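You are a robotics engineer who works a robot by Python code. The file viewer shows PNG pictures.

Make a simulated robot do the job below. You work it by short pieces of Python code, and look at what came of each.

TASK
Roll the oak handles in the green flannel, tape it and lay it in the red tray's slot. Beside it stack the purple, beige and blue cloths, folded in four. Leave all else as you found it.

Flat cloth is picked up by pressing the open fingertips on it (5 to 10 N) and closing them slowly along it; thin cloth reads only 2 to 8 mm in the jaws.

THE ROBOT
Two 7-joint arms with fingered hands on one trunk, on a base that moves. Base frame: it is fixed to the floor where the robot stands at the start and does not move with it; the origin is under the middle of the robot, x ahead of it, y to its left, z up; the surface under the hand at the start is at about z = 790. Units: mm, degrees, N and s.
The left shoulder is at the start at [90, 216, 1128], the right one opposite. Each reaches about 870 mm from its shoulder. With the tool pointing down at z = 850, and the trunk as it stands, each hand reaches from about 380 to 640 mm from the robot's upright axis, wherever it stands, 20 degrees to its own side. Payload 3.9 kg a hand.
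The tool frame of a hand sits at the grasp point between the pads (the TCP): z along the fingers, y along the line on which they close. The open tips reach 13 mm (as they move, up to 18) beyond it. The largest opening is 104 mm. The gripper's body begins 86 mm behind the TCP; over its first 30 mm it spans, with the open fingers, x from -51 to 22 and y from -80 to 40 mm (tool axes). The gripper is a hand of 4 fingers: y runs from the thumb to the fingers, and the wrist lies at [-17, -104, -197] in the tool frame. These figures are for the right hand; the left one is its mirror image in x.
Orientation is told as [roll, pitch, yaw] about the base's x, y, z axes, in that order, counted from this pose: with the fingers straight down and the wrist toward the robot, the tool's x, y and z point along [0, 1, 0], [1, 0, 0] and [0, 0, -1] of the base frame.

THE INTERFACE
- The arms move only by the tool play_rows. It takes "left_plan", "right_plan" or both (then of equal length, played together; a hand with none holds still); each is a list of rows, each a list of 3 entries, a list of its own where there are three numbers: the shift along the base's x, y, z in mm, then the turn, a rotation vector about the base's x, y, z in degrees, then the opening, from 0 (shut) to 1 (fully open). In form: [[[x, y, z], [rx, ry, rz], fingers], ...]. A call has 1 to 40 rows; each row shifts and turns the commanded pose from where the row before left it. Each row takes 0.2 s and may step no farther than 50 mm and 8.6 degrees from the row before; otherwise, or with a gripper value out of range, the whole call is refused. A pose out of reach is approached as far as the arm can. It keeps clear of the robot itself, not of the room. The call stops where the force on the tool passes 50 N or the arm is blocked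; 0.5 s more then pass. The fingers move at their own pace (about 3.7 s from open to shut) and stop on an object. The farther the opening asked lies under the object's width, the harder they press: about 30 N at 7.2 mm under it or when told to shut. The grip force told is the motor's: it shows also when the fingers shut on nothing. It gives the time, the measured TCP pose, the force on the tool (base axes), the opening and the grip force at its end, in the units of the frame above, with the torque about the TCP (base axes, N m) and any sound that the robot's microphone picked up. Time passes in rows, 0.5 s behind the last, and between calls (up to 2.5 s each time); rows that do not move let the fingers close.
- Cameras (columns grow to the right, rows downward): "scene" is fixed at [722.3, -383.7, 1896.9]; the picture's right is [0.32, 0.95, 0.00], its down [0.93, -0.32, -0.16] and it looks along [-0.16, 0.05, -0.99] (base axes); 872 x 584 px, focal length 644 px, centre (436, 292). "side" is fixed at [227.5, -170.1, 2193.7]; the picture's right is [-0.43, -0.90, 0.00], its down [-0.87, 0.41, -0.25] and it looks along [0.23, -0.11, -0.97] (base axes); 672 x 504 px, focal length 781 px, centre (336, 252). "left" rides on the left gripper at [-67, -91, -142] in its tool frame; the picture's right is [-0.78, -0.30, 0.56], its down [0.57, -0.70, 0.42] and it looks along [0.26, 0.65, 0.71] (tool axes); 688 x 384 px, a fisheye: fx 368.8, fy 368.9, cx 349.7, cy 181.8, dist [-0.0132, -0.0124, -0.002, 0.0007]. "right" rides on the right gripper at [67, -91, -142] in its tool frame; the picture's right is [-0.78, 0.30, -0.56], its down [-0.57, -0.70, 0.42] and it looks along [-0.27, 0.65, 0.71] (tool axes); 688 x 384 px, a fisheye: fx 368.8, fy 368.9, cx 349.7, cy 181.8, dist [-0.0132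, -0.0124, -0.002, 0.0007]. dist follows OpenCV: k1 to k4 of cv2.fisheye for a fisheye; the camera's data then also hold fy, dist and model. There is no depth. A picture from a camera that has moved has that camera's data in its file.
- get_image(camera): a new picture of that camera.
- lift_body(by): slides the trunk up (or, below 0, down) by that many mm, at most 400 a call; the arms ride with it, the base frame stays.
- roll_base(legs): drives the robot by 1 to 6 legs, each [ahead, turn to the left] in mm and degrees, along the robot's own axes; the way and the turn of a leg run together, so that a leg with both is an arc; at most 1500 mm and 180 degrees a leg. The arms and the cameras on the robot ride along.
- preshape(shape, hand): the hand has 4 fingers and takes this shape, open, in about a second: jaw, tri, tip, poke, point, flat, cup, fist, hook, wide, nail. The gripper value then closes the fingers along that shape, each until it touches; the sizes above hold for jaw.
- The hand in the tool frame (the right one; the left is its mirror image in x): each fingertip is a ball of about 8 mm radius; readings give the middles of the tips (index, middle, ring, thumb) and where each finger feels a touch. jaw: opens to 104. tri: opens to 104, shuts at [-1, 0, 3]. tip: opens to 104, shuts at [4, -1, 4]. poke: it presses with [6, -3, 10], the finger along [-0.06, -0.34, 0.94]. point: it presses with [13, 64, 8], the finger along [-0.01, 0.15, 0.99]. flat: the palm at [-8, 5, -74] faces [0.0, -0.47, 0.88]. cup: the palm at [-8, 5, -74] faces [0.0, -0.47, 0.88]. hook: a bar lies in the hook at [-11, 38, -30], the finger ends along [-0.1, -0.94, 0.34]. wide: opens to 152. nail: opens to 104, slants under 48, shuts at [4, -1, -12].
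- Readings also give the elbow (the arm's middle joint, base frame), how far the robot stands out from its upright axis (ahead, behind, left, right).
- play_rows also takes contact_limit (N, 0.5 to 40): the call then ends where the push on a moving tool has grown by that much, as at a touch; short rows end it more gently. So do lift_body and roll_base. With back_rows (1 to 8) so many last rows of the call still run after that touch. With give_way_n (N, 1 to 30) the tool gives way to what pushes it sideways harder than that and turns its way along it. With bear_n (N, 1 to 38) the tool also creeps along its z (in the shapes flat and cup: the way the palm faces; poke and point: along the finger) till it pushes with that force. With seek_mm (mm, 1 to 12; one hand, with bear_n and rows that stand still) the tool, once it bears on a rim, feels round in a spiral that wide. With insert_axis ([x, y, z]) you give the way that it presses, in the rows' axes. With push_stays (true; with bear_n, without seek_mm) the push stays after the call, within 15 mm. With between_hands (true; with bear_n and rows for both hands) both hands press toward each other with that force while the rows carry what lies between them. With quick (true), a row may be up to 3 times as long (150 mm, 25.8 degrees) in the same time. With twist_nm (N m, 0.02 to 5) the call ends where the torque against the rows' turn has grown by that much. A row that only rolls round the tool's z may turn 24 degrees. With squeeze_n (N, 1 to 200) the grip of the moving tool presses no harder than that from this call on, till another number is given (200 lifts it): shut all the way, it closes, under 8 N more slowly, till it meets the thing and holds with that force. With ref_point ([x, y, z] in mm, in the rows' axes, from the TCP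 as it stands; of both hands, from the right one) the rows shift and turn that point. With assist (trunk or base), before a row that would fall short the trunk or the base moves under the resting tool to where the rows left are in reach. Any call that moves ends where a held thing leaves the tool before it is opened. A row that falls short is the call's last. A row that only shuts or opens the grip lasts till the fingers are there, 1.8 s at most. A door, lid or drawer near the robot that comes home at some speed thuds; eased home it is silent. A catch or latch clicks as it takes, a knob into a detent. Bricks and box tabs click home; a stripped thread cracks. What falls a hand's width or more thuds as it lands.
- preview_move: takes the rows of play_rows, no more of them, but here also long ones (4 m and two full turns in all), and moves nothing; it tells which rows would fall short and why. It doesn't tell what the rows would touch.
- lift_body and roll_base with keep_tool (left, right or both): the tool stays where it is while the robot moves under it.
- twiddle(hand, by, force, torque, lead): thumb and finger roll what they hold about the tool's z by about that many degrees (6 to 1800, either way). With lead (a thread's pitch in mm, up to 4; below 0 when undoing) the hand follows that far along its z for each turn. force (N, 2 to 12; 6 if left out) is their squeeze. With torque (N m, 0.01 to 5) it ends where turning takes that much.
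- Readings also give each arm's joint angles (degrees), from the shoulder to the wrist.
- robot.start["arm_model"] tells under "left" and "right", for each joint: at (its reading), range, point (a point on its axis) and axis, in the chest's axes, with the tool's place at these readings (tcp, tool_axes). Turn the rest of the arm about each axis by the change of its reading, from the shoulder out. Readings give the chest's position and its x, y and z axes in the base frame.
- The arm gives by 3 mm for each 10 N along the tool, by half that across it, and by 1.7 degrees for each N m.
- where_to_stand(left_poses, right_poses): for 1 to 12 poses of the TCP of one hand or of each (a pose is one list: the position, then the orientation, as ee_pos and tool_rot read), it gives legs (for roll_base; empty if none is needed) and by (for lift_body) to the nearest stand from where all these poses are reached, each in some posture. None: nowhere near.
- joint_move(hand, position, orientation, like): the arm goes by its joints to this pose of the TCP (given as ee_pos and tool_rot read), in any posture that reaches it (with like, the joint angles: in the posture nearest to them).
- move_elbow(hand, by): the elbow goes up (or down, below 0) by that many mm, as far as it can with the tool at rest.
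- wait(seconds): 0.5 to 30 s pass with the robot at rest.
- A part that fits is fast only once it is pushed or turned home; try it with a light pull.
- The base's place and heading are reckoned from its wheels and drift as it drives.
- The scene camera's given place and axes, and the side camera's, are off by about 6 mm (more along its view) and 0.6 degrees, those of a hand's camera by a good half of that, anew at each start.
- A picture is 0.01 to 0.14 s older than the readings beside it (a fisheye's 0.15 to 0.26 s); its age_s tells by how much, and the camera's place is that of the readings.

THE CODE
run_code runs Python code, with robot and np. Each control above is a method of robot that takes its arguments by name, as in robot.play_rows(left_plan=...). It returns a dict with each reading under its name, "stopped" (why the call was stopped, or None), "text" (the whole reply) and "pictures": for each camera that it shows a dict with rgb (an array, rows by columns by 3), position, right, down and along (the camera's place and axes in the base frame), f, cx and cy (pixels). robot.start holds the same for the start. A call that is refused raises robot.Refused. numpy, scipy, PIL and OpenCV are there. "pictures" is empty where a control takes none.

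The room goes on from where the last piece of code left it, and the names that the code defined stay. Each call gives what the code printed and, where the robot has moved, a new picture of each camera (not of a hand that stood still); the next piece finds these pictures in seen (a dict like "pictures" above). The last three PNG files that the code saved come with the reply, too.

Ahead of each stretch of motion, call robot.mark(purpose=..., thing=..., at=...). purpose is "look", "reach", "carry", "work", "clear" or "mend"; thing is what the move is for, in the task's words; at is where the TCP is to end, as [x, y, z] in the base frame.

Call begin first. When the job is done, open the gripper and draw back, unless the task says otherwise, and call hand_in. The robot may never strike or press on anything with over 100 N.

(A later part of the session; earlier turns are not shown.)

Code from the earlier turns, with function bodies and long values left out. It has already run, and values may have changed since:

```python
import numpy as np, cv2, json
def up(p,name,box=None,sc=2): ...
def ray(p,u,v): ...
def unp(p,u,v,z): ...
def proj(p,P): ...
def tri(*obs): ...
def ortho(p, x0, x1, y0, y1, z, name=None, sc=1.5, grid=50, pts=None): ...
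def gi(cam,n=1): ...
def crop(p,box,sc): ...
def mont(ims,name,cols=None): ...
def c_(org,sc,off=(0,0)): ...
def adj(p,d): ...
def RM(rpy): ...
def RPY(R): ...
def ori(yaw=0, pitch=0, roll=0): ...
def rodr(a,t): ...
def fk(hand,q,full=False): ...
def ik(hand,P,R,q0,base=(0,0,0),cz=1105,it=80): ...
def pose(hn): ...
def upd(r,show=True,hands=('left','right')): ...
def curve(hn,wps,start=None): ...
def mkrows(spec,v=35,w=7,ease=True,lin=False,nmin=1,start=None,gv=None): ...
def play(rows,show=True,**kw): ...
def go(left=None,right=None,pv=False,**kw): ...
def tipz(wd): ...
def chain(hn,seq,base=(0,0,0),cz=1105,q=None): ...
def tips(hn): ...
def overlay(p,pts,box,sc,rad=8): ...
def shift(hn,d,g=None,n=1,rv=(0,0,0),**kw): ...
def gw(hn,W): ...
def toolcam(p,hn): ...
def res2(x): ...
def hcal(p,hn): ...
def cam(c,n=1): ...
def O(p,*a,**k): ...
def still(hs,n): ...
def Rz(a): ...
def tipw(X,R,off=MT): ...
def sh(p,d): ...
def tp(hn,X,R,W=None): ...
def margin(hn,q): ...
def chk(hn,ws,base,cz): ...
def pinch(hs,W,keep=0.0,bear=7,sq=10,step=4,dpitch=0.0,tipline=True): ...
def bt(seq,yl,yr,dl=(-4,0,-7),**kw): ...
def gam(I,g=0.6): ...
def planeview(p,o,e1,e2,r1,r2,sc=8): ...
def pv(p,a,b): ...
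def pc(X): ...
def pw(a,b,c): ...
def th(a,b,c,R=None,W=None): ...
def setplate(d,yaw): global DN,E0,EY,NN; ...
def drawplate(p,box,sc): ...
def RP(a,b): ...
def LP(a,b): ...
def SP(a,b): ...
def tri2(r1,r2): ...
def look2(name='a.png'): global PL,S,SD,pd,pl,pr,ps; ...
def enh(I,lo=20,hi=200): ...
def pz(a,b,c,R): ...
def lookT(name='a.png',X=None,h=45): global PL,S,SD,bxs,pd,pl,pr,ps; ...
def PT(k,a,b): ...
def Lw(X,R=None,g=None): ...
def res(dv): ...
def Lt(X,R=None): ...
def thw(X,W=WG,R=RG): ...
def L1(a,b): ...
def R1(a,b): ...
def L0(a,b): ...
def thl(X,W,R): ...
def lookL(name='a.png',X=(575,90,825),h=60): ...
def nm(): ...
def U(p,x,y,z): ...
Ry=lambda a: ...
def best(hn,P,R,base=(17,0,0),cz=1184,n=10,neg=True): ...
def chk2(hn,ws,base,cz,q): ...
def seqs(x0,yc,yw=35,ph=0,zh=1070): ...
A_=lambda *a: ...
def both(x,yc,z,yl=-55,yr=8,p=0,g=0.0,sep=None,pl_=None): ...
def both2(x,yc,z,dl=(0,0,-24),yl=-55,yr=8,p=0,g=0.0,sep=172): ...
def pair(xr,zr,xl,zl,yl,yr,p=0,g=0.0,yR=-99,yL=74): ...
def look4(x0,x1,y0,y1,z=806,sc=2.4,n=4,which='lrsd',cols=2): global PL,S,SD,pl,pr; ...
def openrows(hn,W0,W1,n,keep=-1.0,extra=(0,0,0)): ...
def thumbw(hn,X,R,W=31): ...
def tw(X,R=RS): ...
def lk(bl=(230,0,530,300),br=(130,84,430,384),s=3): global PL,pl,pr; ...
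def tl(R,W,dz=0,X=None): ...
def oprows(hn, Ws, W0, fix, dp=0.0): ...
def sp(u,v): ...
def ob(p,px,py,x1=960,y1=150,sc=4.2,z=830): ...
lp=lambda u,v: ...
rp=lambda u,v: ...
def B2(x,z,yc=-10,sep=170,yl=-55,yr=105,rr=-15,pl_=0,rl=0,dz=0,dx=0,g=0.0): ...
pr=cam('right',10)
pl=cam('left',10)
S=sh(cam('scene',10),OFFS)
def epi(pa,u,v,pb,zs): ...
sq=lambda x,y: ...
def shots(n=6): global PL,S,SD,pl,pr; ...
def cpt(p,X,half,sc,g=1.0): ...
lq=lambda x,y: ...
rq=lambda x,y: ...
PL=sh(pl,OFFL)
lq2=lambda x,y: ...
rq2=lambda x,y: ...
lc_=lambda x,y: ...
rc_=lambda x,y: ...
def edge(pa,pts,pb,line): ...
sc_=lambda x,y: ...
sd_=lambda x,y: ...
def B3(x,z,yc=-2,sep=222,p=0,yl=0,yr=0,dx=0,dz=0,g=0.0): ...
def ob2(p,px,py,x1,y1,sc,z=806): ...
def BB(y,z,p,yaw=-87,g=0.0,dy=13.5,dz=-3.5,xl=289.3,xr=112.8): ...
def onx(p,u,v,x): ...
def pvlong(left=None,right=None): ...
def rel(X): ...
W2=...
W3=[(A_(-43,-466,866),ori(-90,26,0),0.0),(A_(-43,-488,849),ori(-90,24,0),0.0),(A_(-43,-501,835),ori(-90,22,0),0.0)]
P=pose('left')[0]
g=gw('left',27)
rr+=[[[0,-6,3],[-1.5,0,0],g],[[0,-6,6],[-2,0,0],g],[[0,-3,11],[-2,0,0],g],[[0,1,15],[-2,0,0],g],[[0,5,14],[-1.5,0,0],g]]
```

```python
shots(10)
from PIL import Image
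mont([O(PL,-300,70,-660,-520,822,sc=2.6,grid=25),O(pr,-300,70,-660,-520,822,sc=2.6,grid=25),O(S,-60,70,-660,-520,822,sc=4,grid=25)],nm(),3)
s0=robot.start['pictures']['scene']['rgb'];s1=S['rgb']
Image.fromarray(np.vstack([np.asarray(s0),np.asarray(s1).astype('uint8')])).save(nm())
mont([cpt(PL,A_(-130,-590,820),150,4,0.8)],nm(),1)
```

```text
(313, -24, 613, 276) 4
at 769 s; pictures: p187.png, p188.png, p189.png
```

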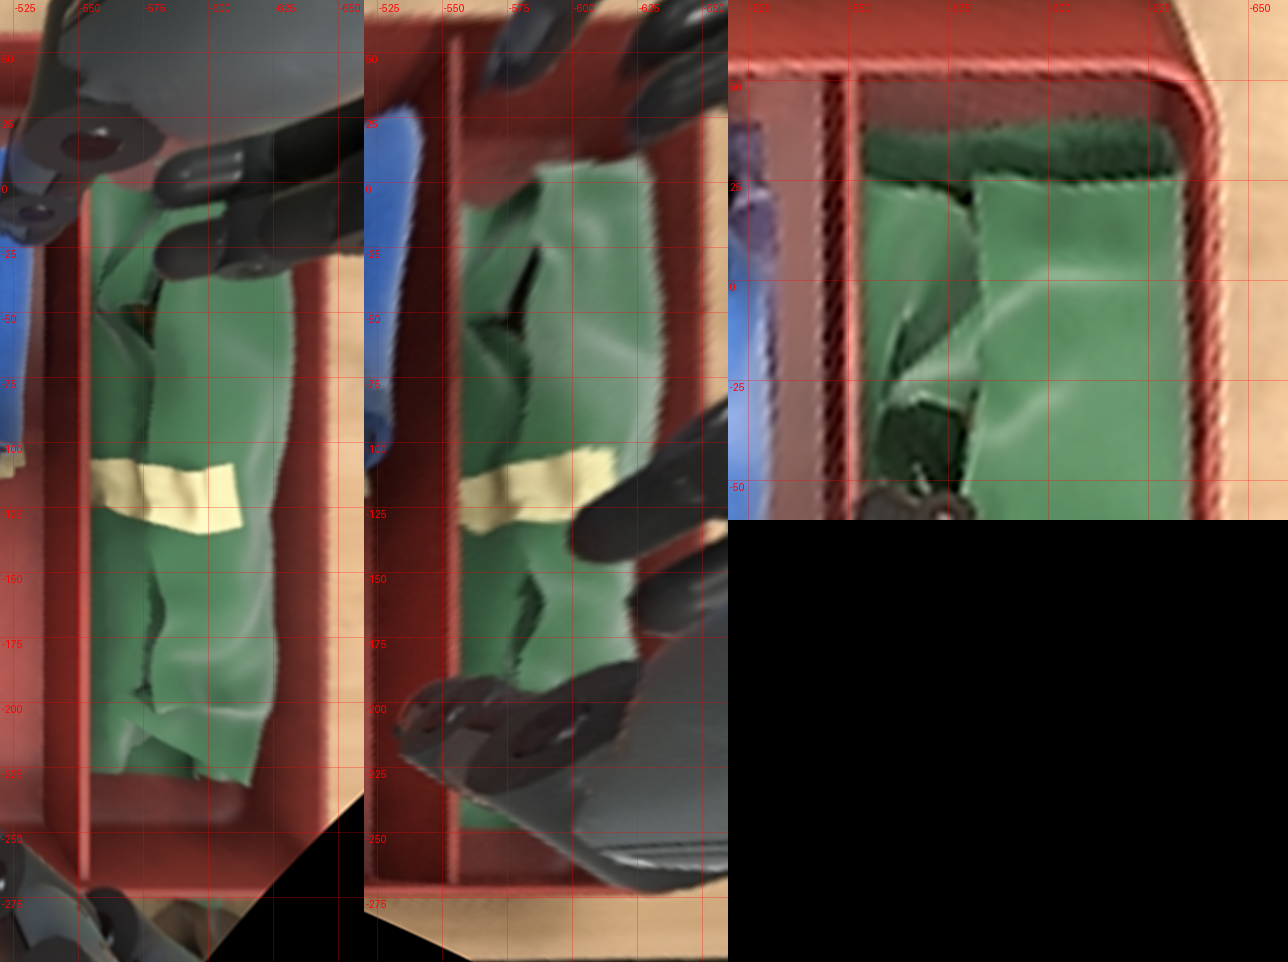

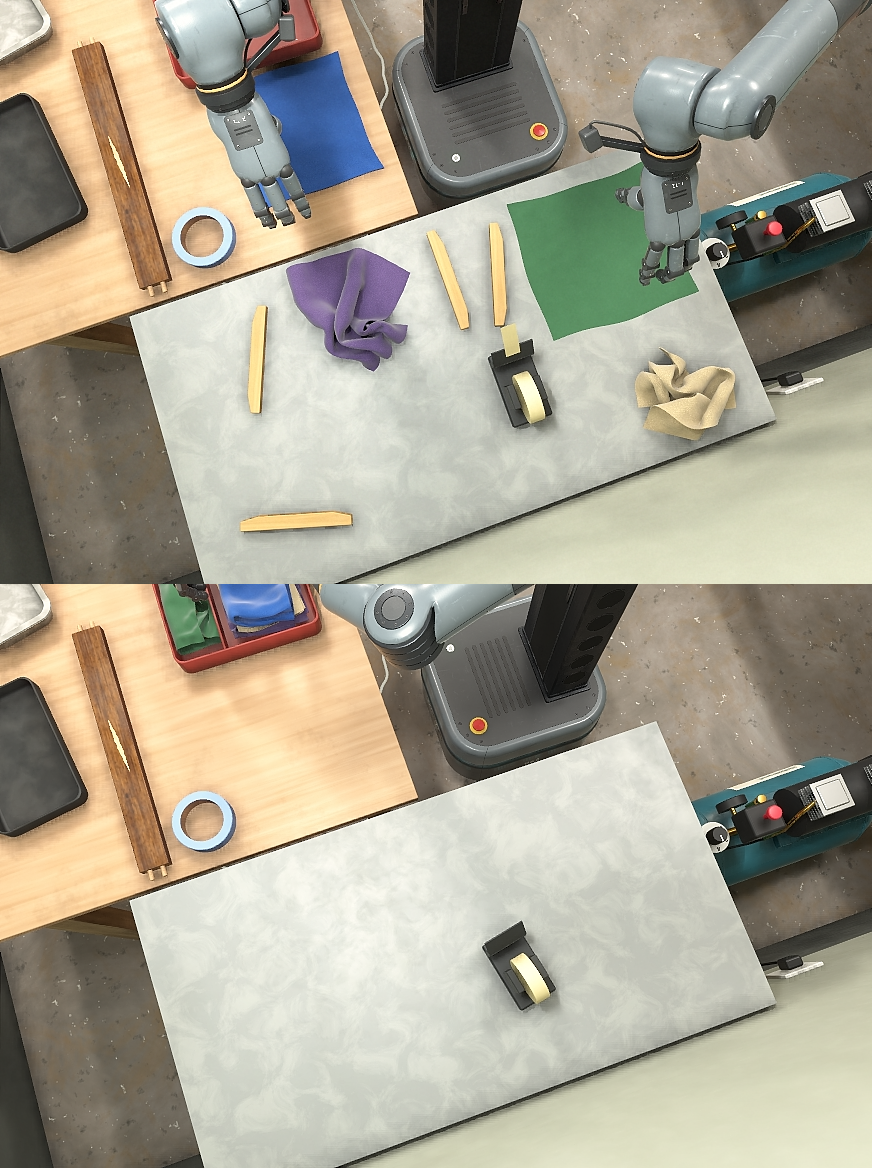

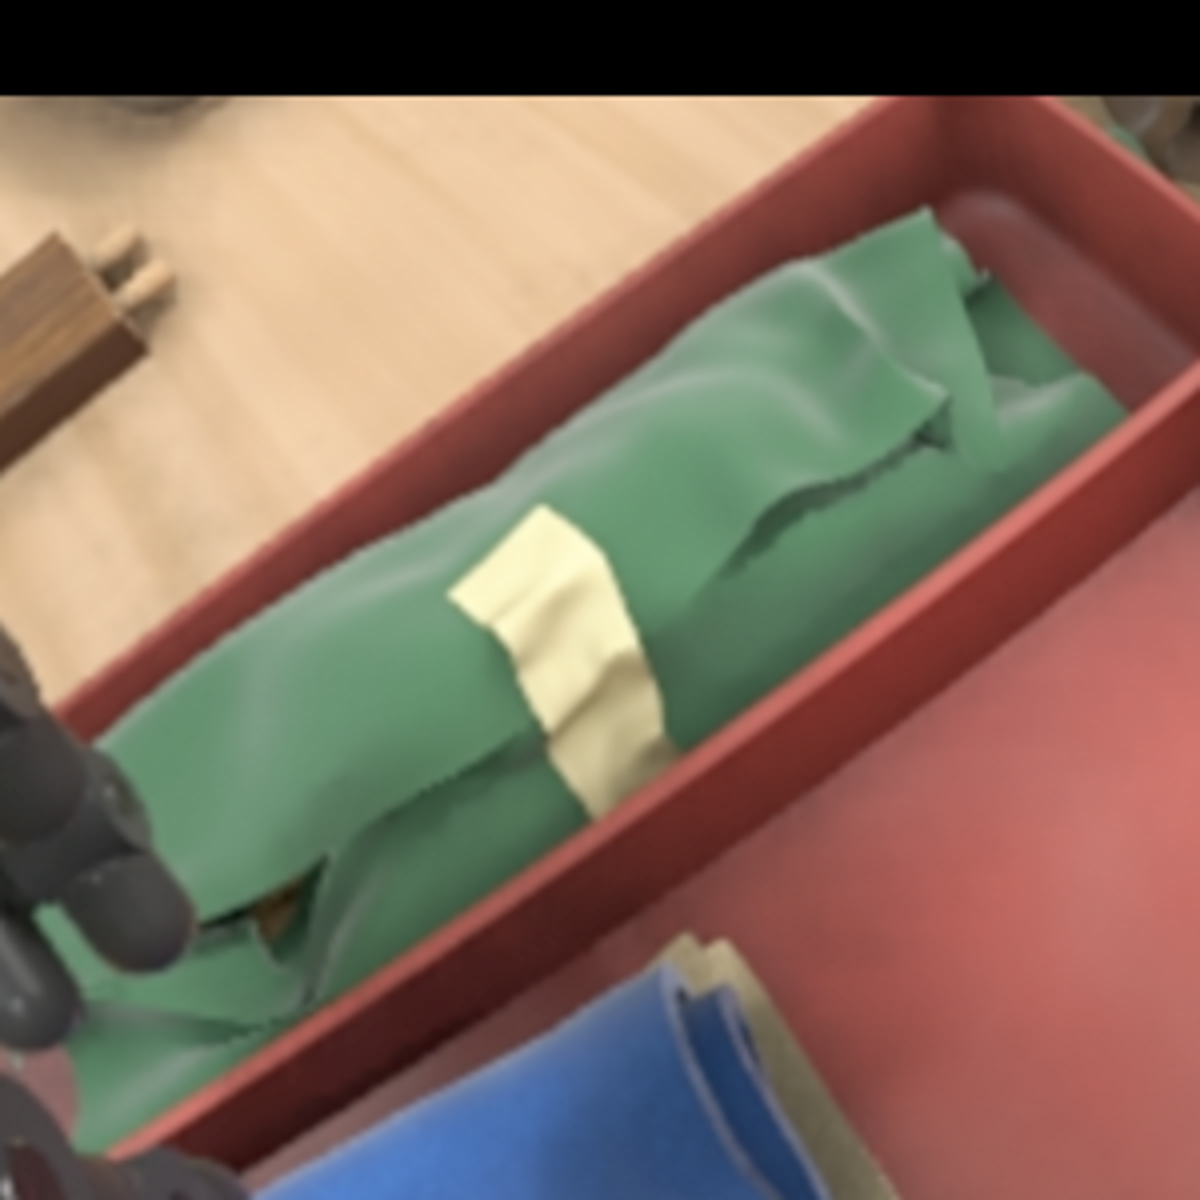

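```python
WL=[(A_(20,-490,950),ori(-100,4,0),0.6),(A_(170,-440,985),ori(-115,0,0),1.0)]
WR=[(A_(-222,-462,962),ori(-48,-12,0),0.6),(A_(-235,-450,985),ori(-52,-8,0),1.0)]
pvlong(WL,WR)
```

```text
every row is in reach
left fingertips at the last pose, as now bent (base frame): [[153.0, -456.0, 981.0], [171.0, -464.0, 981.0], [189.0, -473.0, 985.0], [179.0, -420.0, 982.0]]
right fingertips at the last pose, as now bent (base frame): [[-214.0, -462.0, 984.0], [-231.0, -473.0, 984.0], [-246.0, -486.0, 988.0], [-248.0, -433.0, 979.0]]
at 769 s; pictures: scene, side
```

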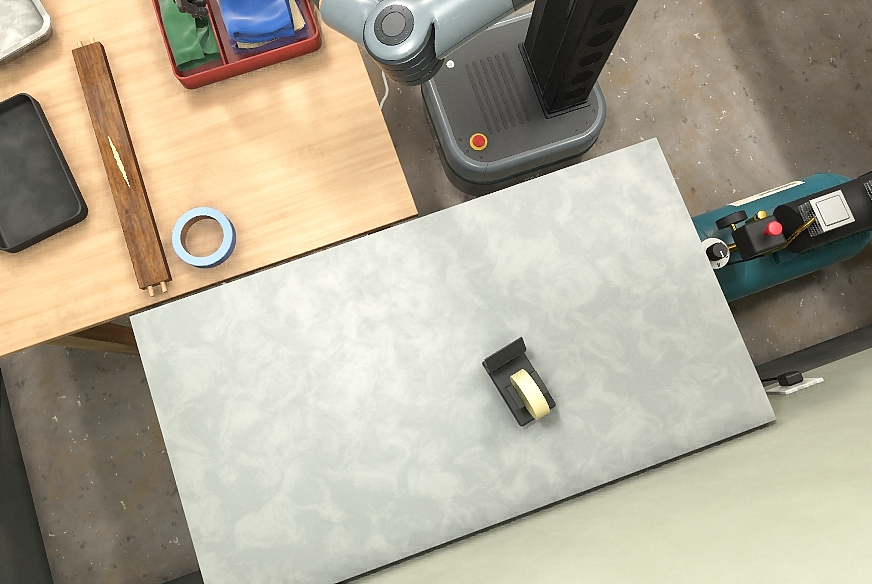

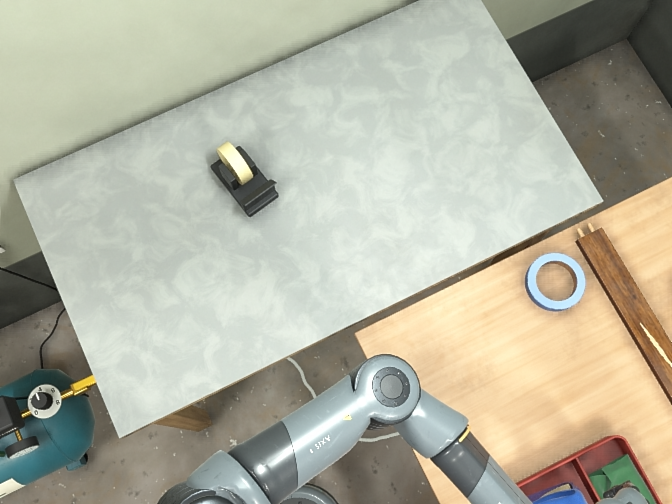

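```python
robot.mark(purpose="clear",thing="red tray with the roll and the stack",at=[170,-440,985])
r=go(left=WL,right=WR,v=20,w=6)
shots(8)
mont([cpt(pl,A_(-70,-510,815),130,3.2,0.8),cpt(pr,A_(-70,-510,815),130,3.2,0.8)],nm(),2)
mont([O(PL,-290,80,-660,-360,820,sc=2.6,grid=25),O(pr,-290,80,-660,-360,820,sc=2.6,grid=25)],nm(),2)
```

```text
t 772.3 stopped: None base [7.8, 99.0, -90.2] chest z 1184.0
  left [169.7, -440.2, 985.1] [0.4, -0.3, -115.2] F [-0.2, 0.1, -0.4] w 104.0 gf 0.0 elb [487.0, -112.9, 1203.9] q [56, 84, -61, 132, 60, -54, 47]
  right [-235.8, -450.1, 985.0] [-0.1, -7.9, -51.8] F [-0.5, 0.3, -0.3] w 97.3 gf 0.1 elb [-497.0, -53.0, 1225.1] q [41, 95, -48, 127, 84, -34, 10]
   | left joints allow a turn about the tool's z of: [210.0, -120.0]
   | right joints allow a turn about the tool's z of: [140.0, -190.0]
(391, -61, 651, 199) 3.2
(83, 27, 343, 287) 3.2
at 773 s; pictures: scene, right, left, side, p190.png, p191.png
```

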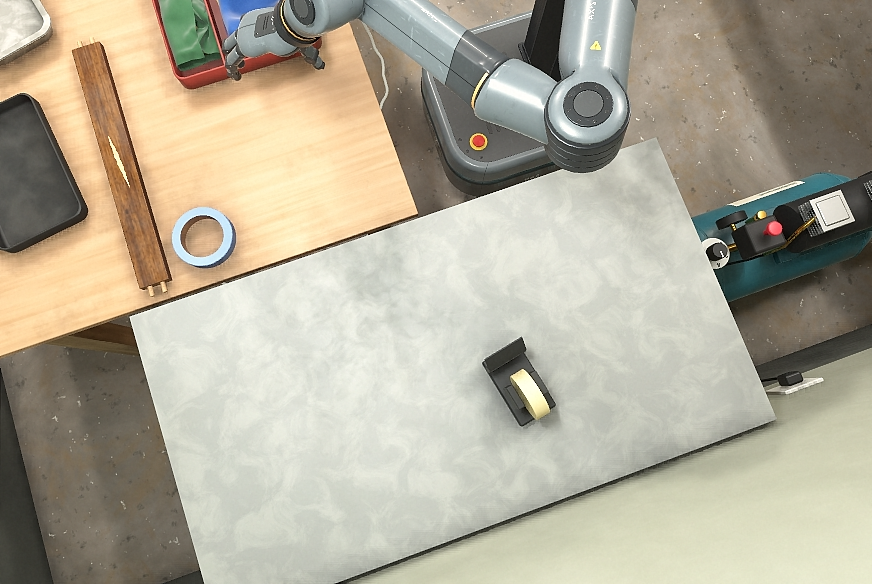

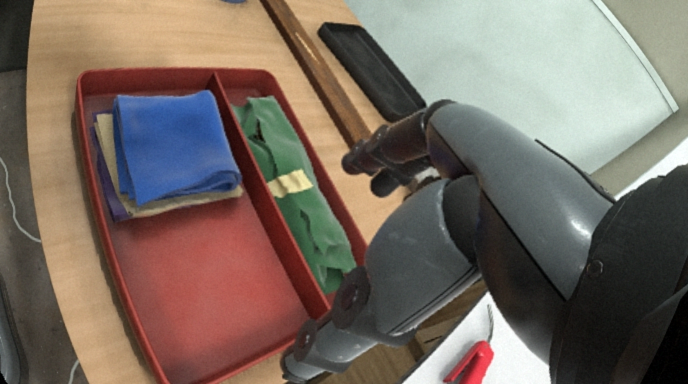

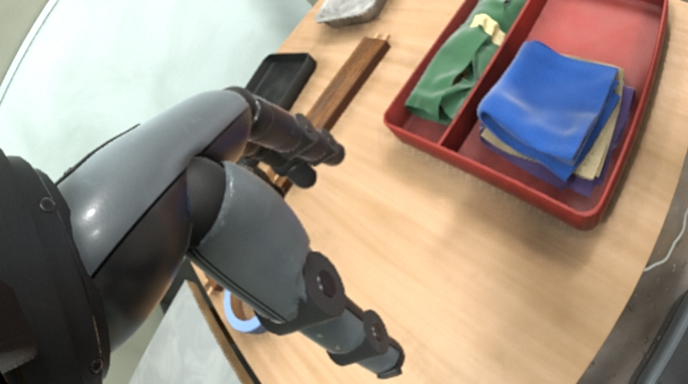

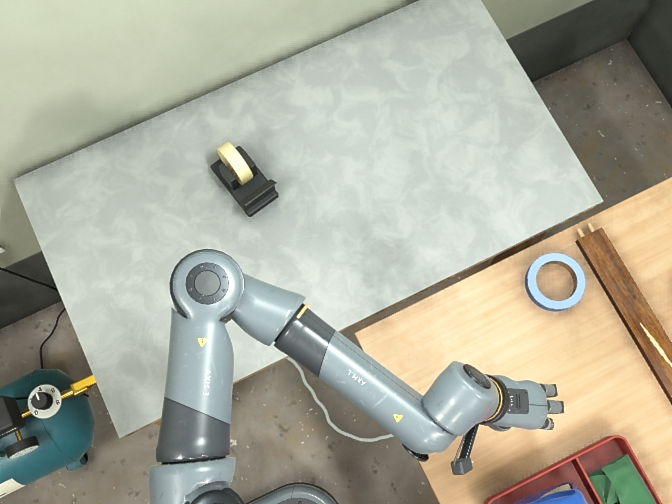

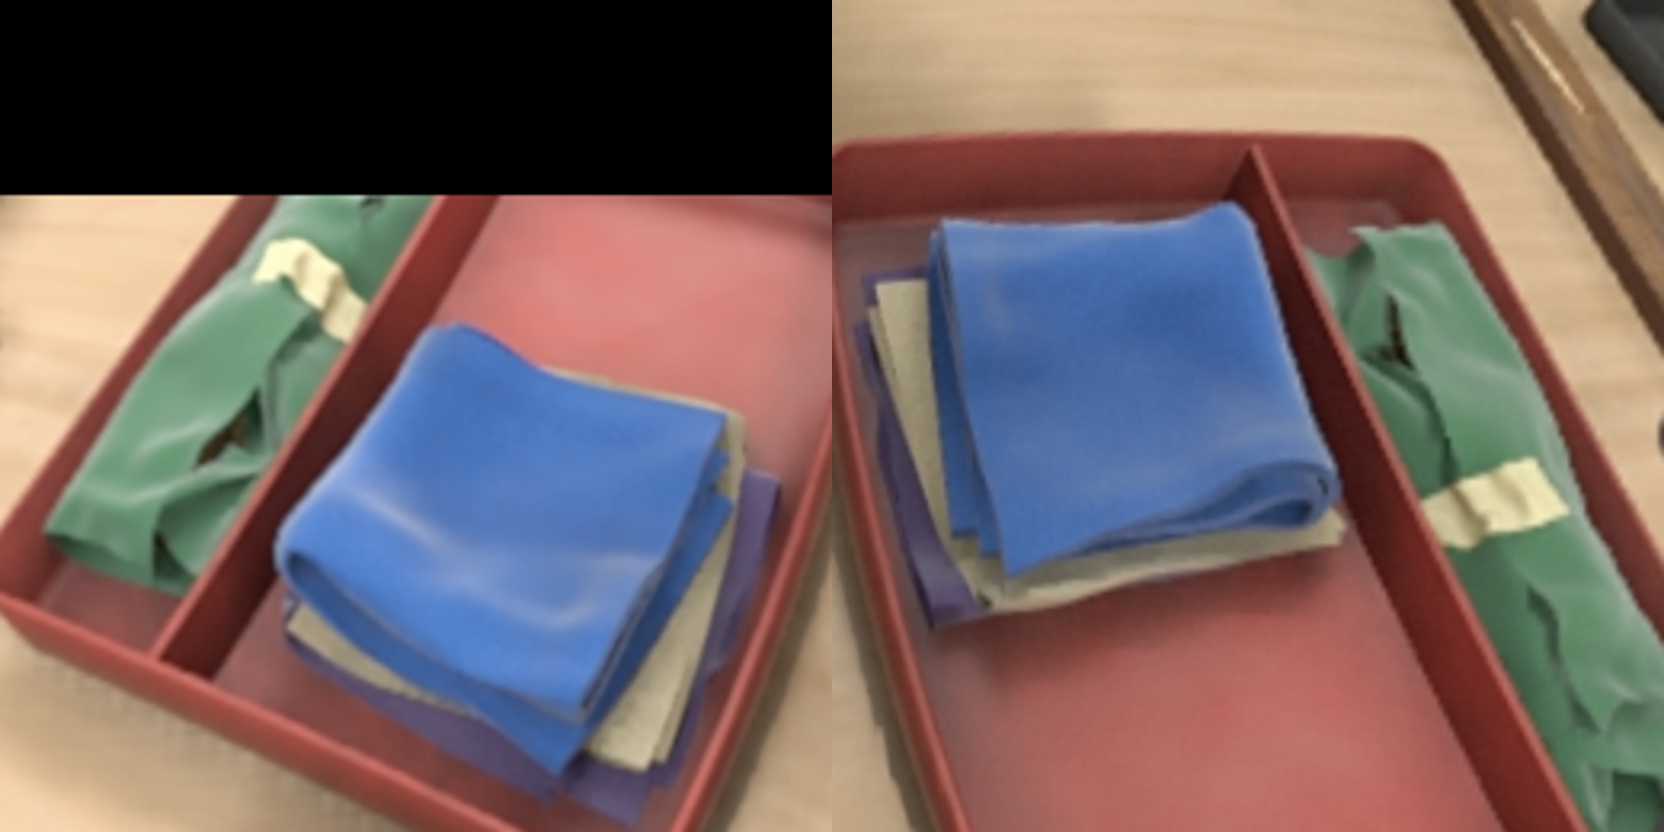

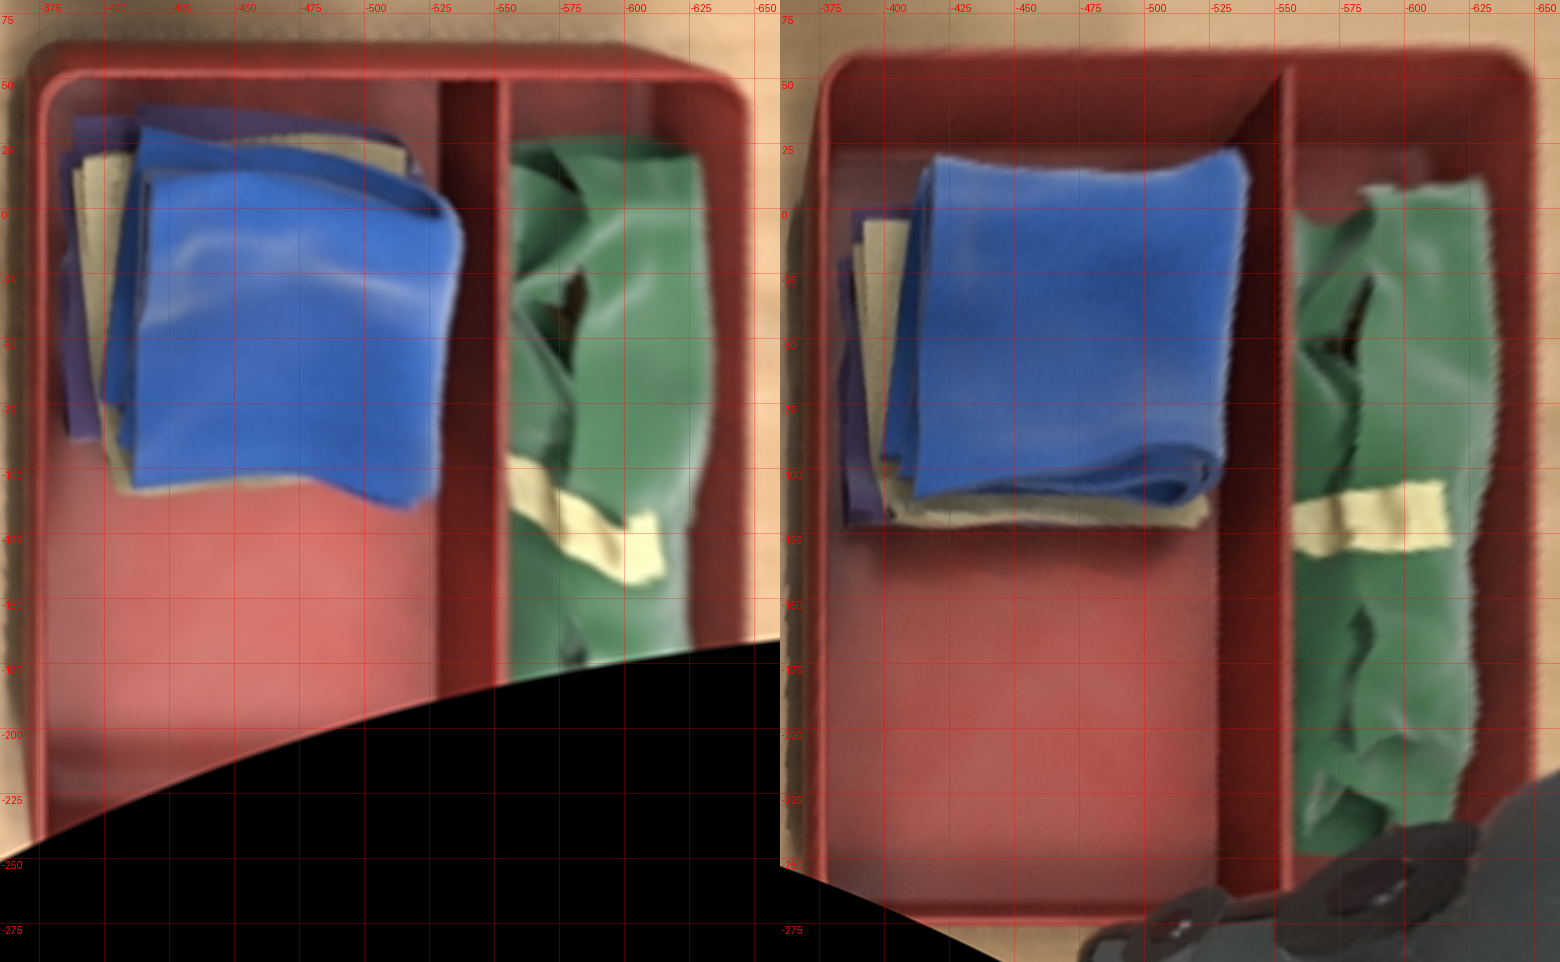

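Request:
hand_in()

```text
Handed in.
```

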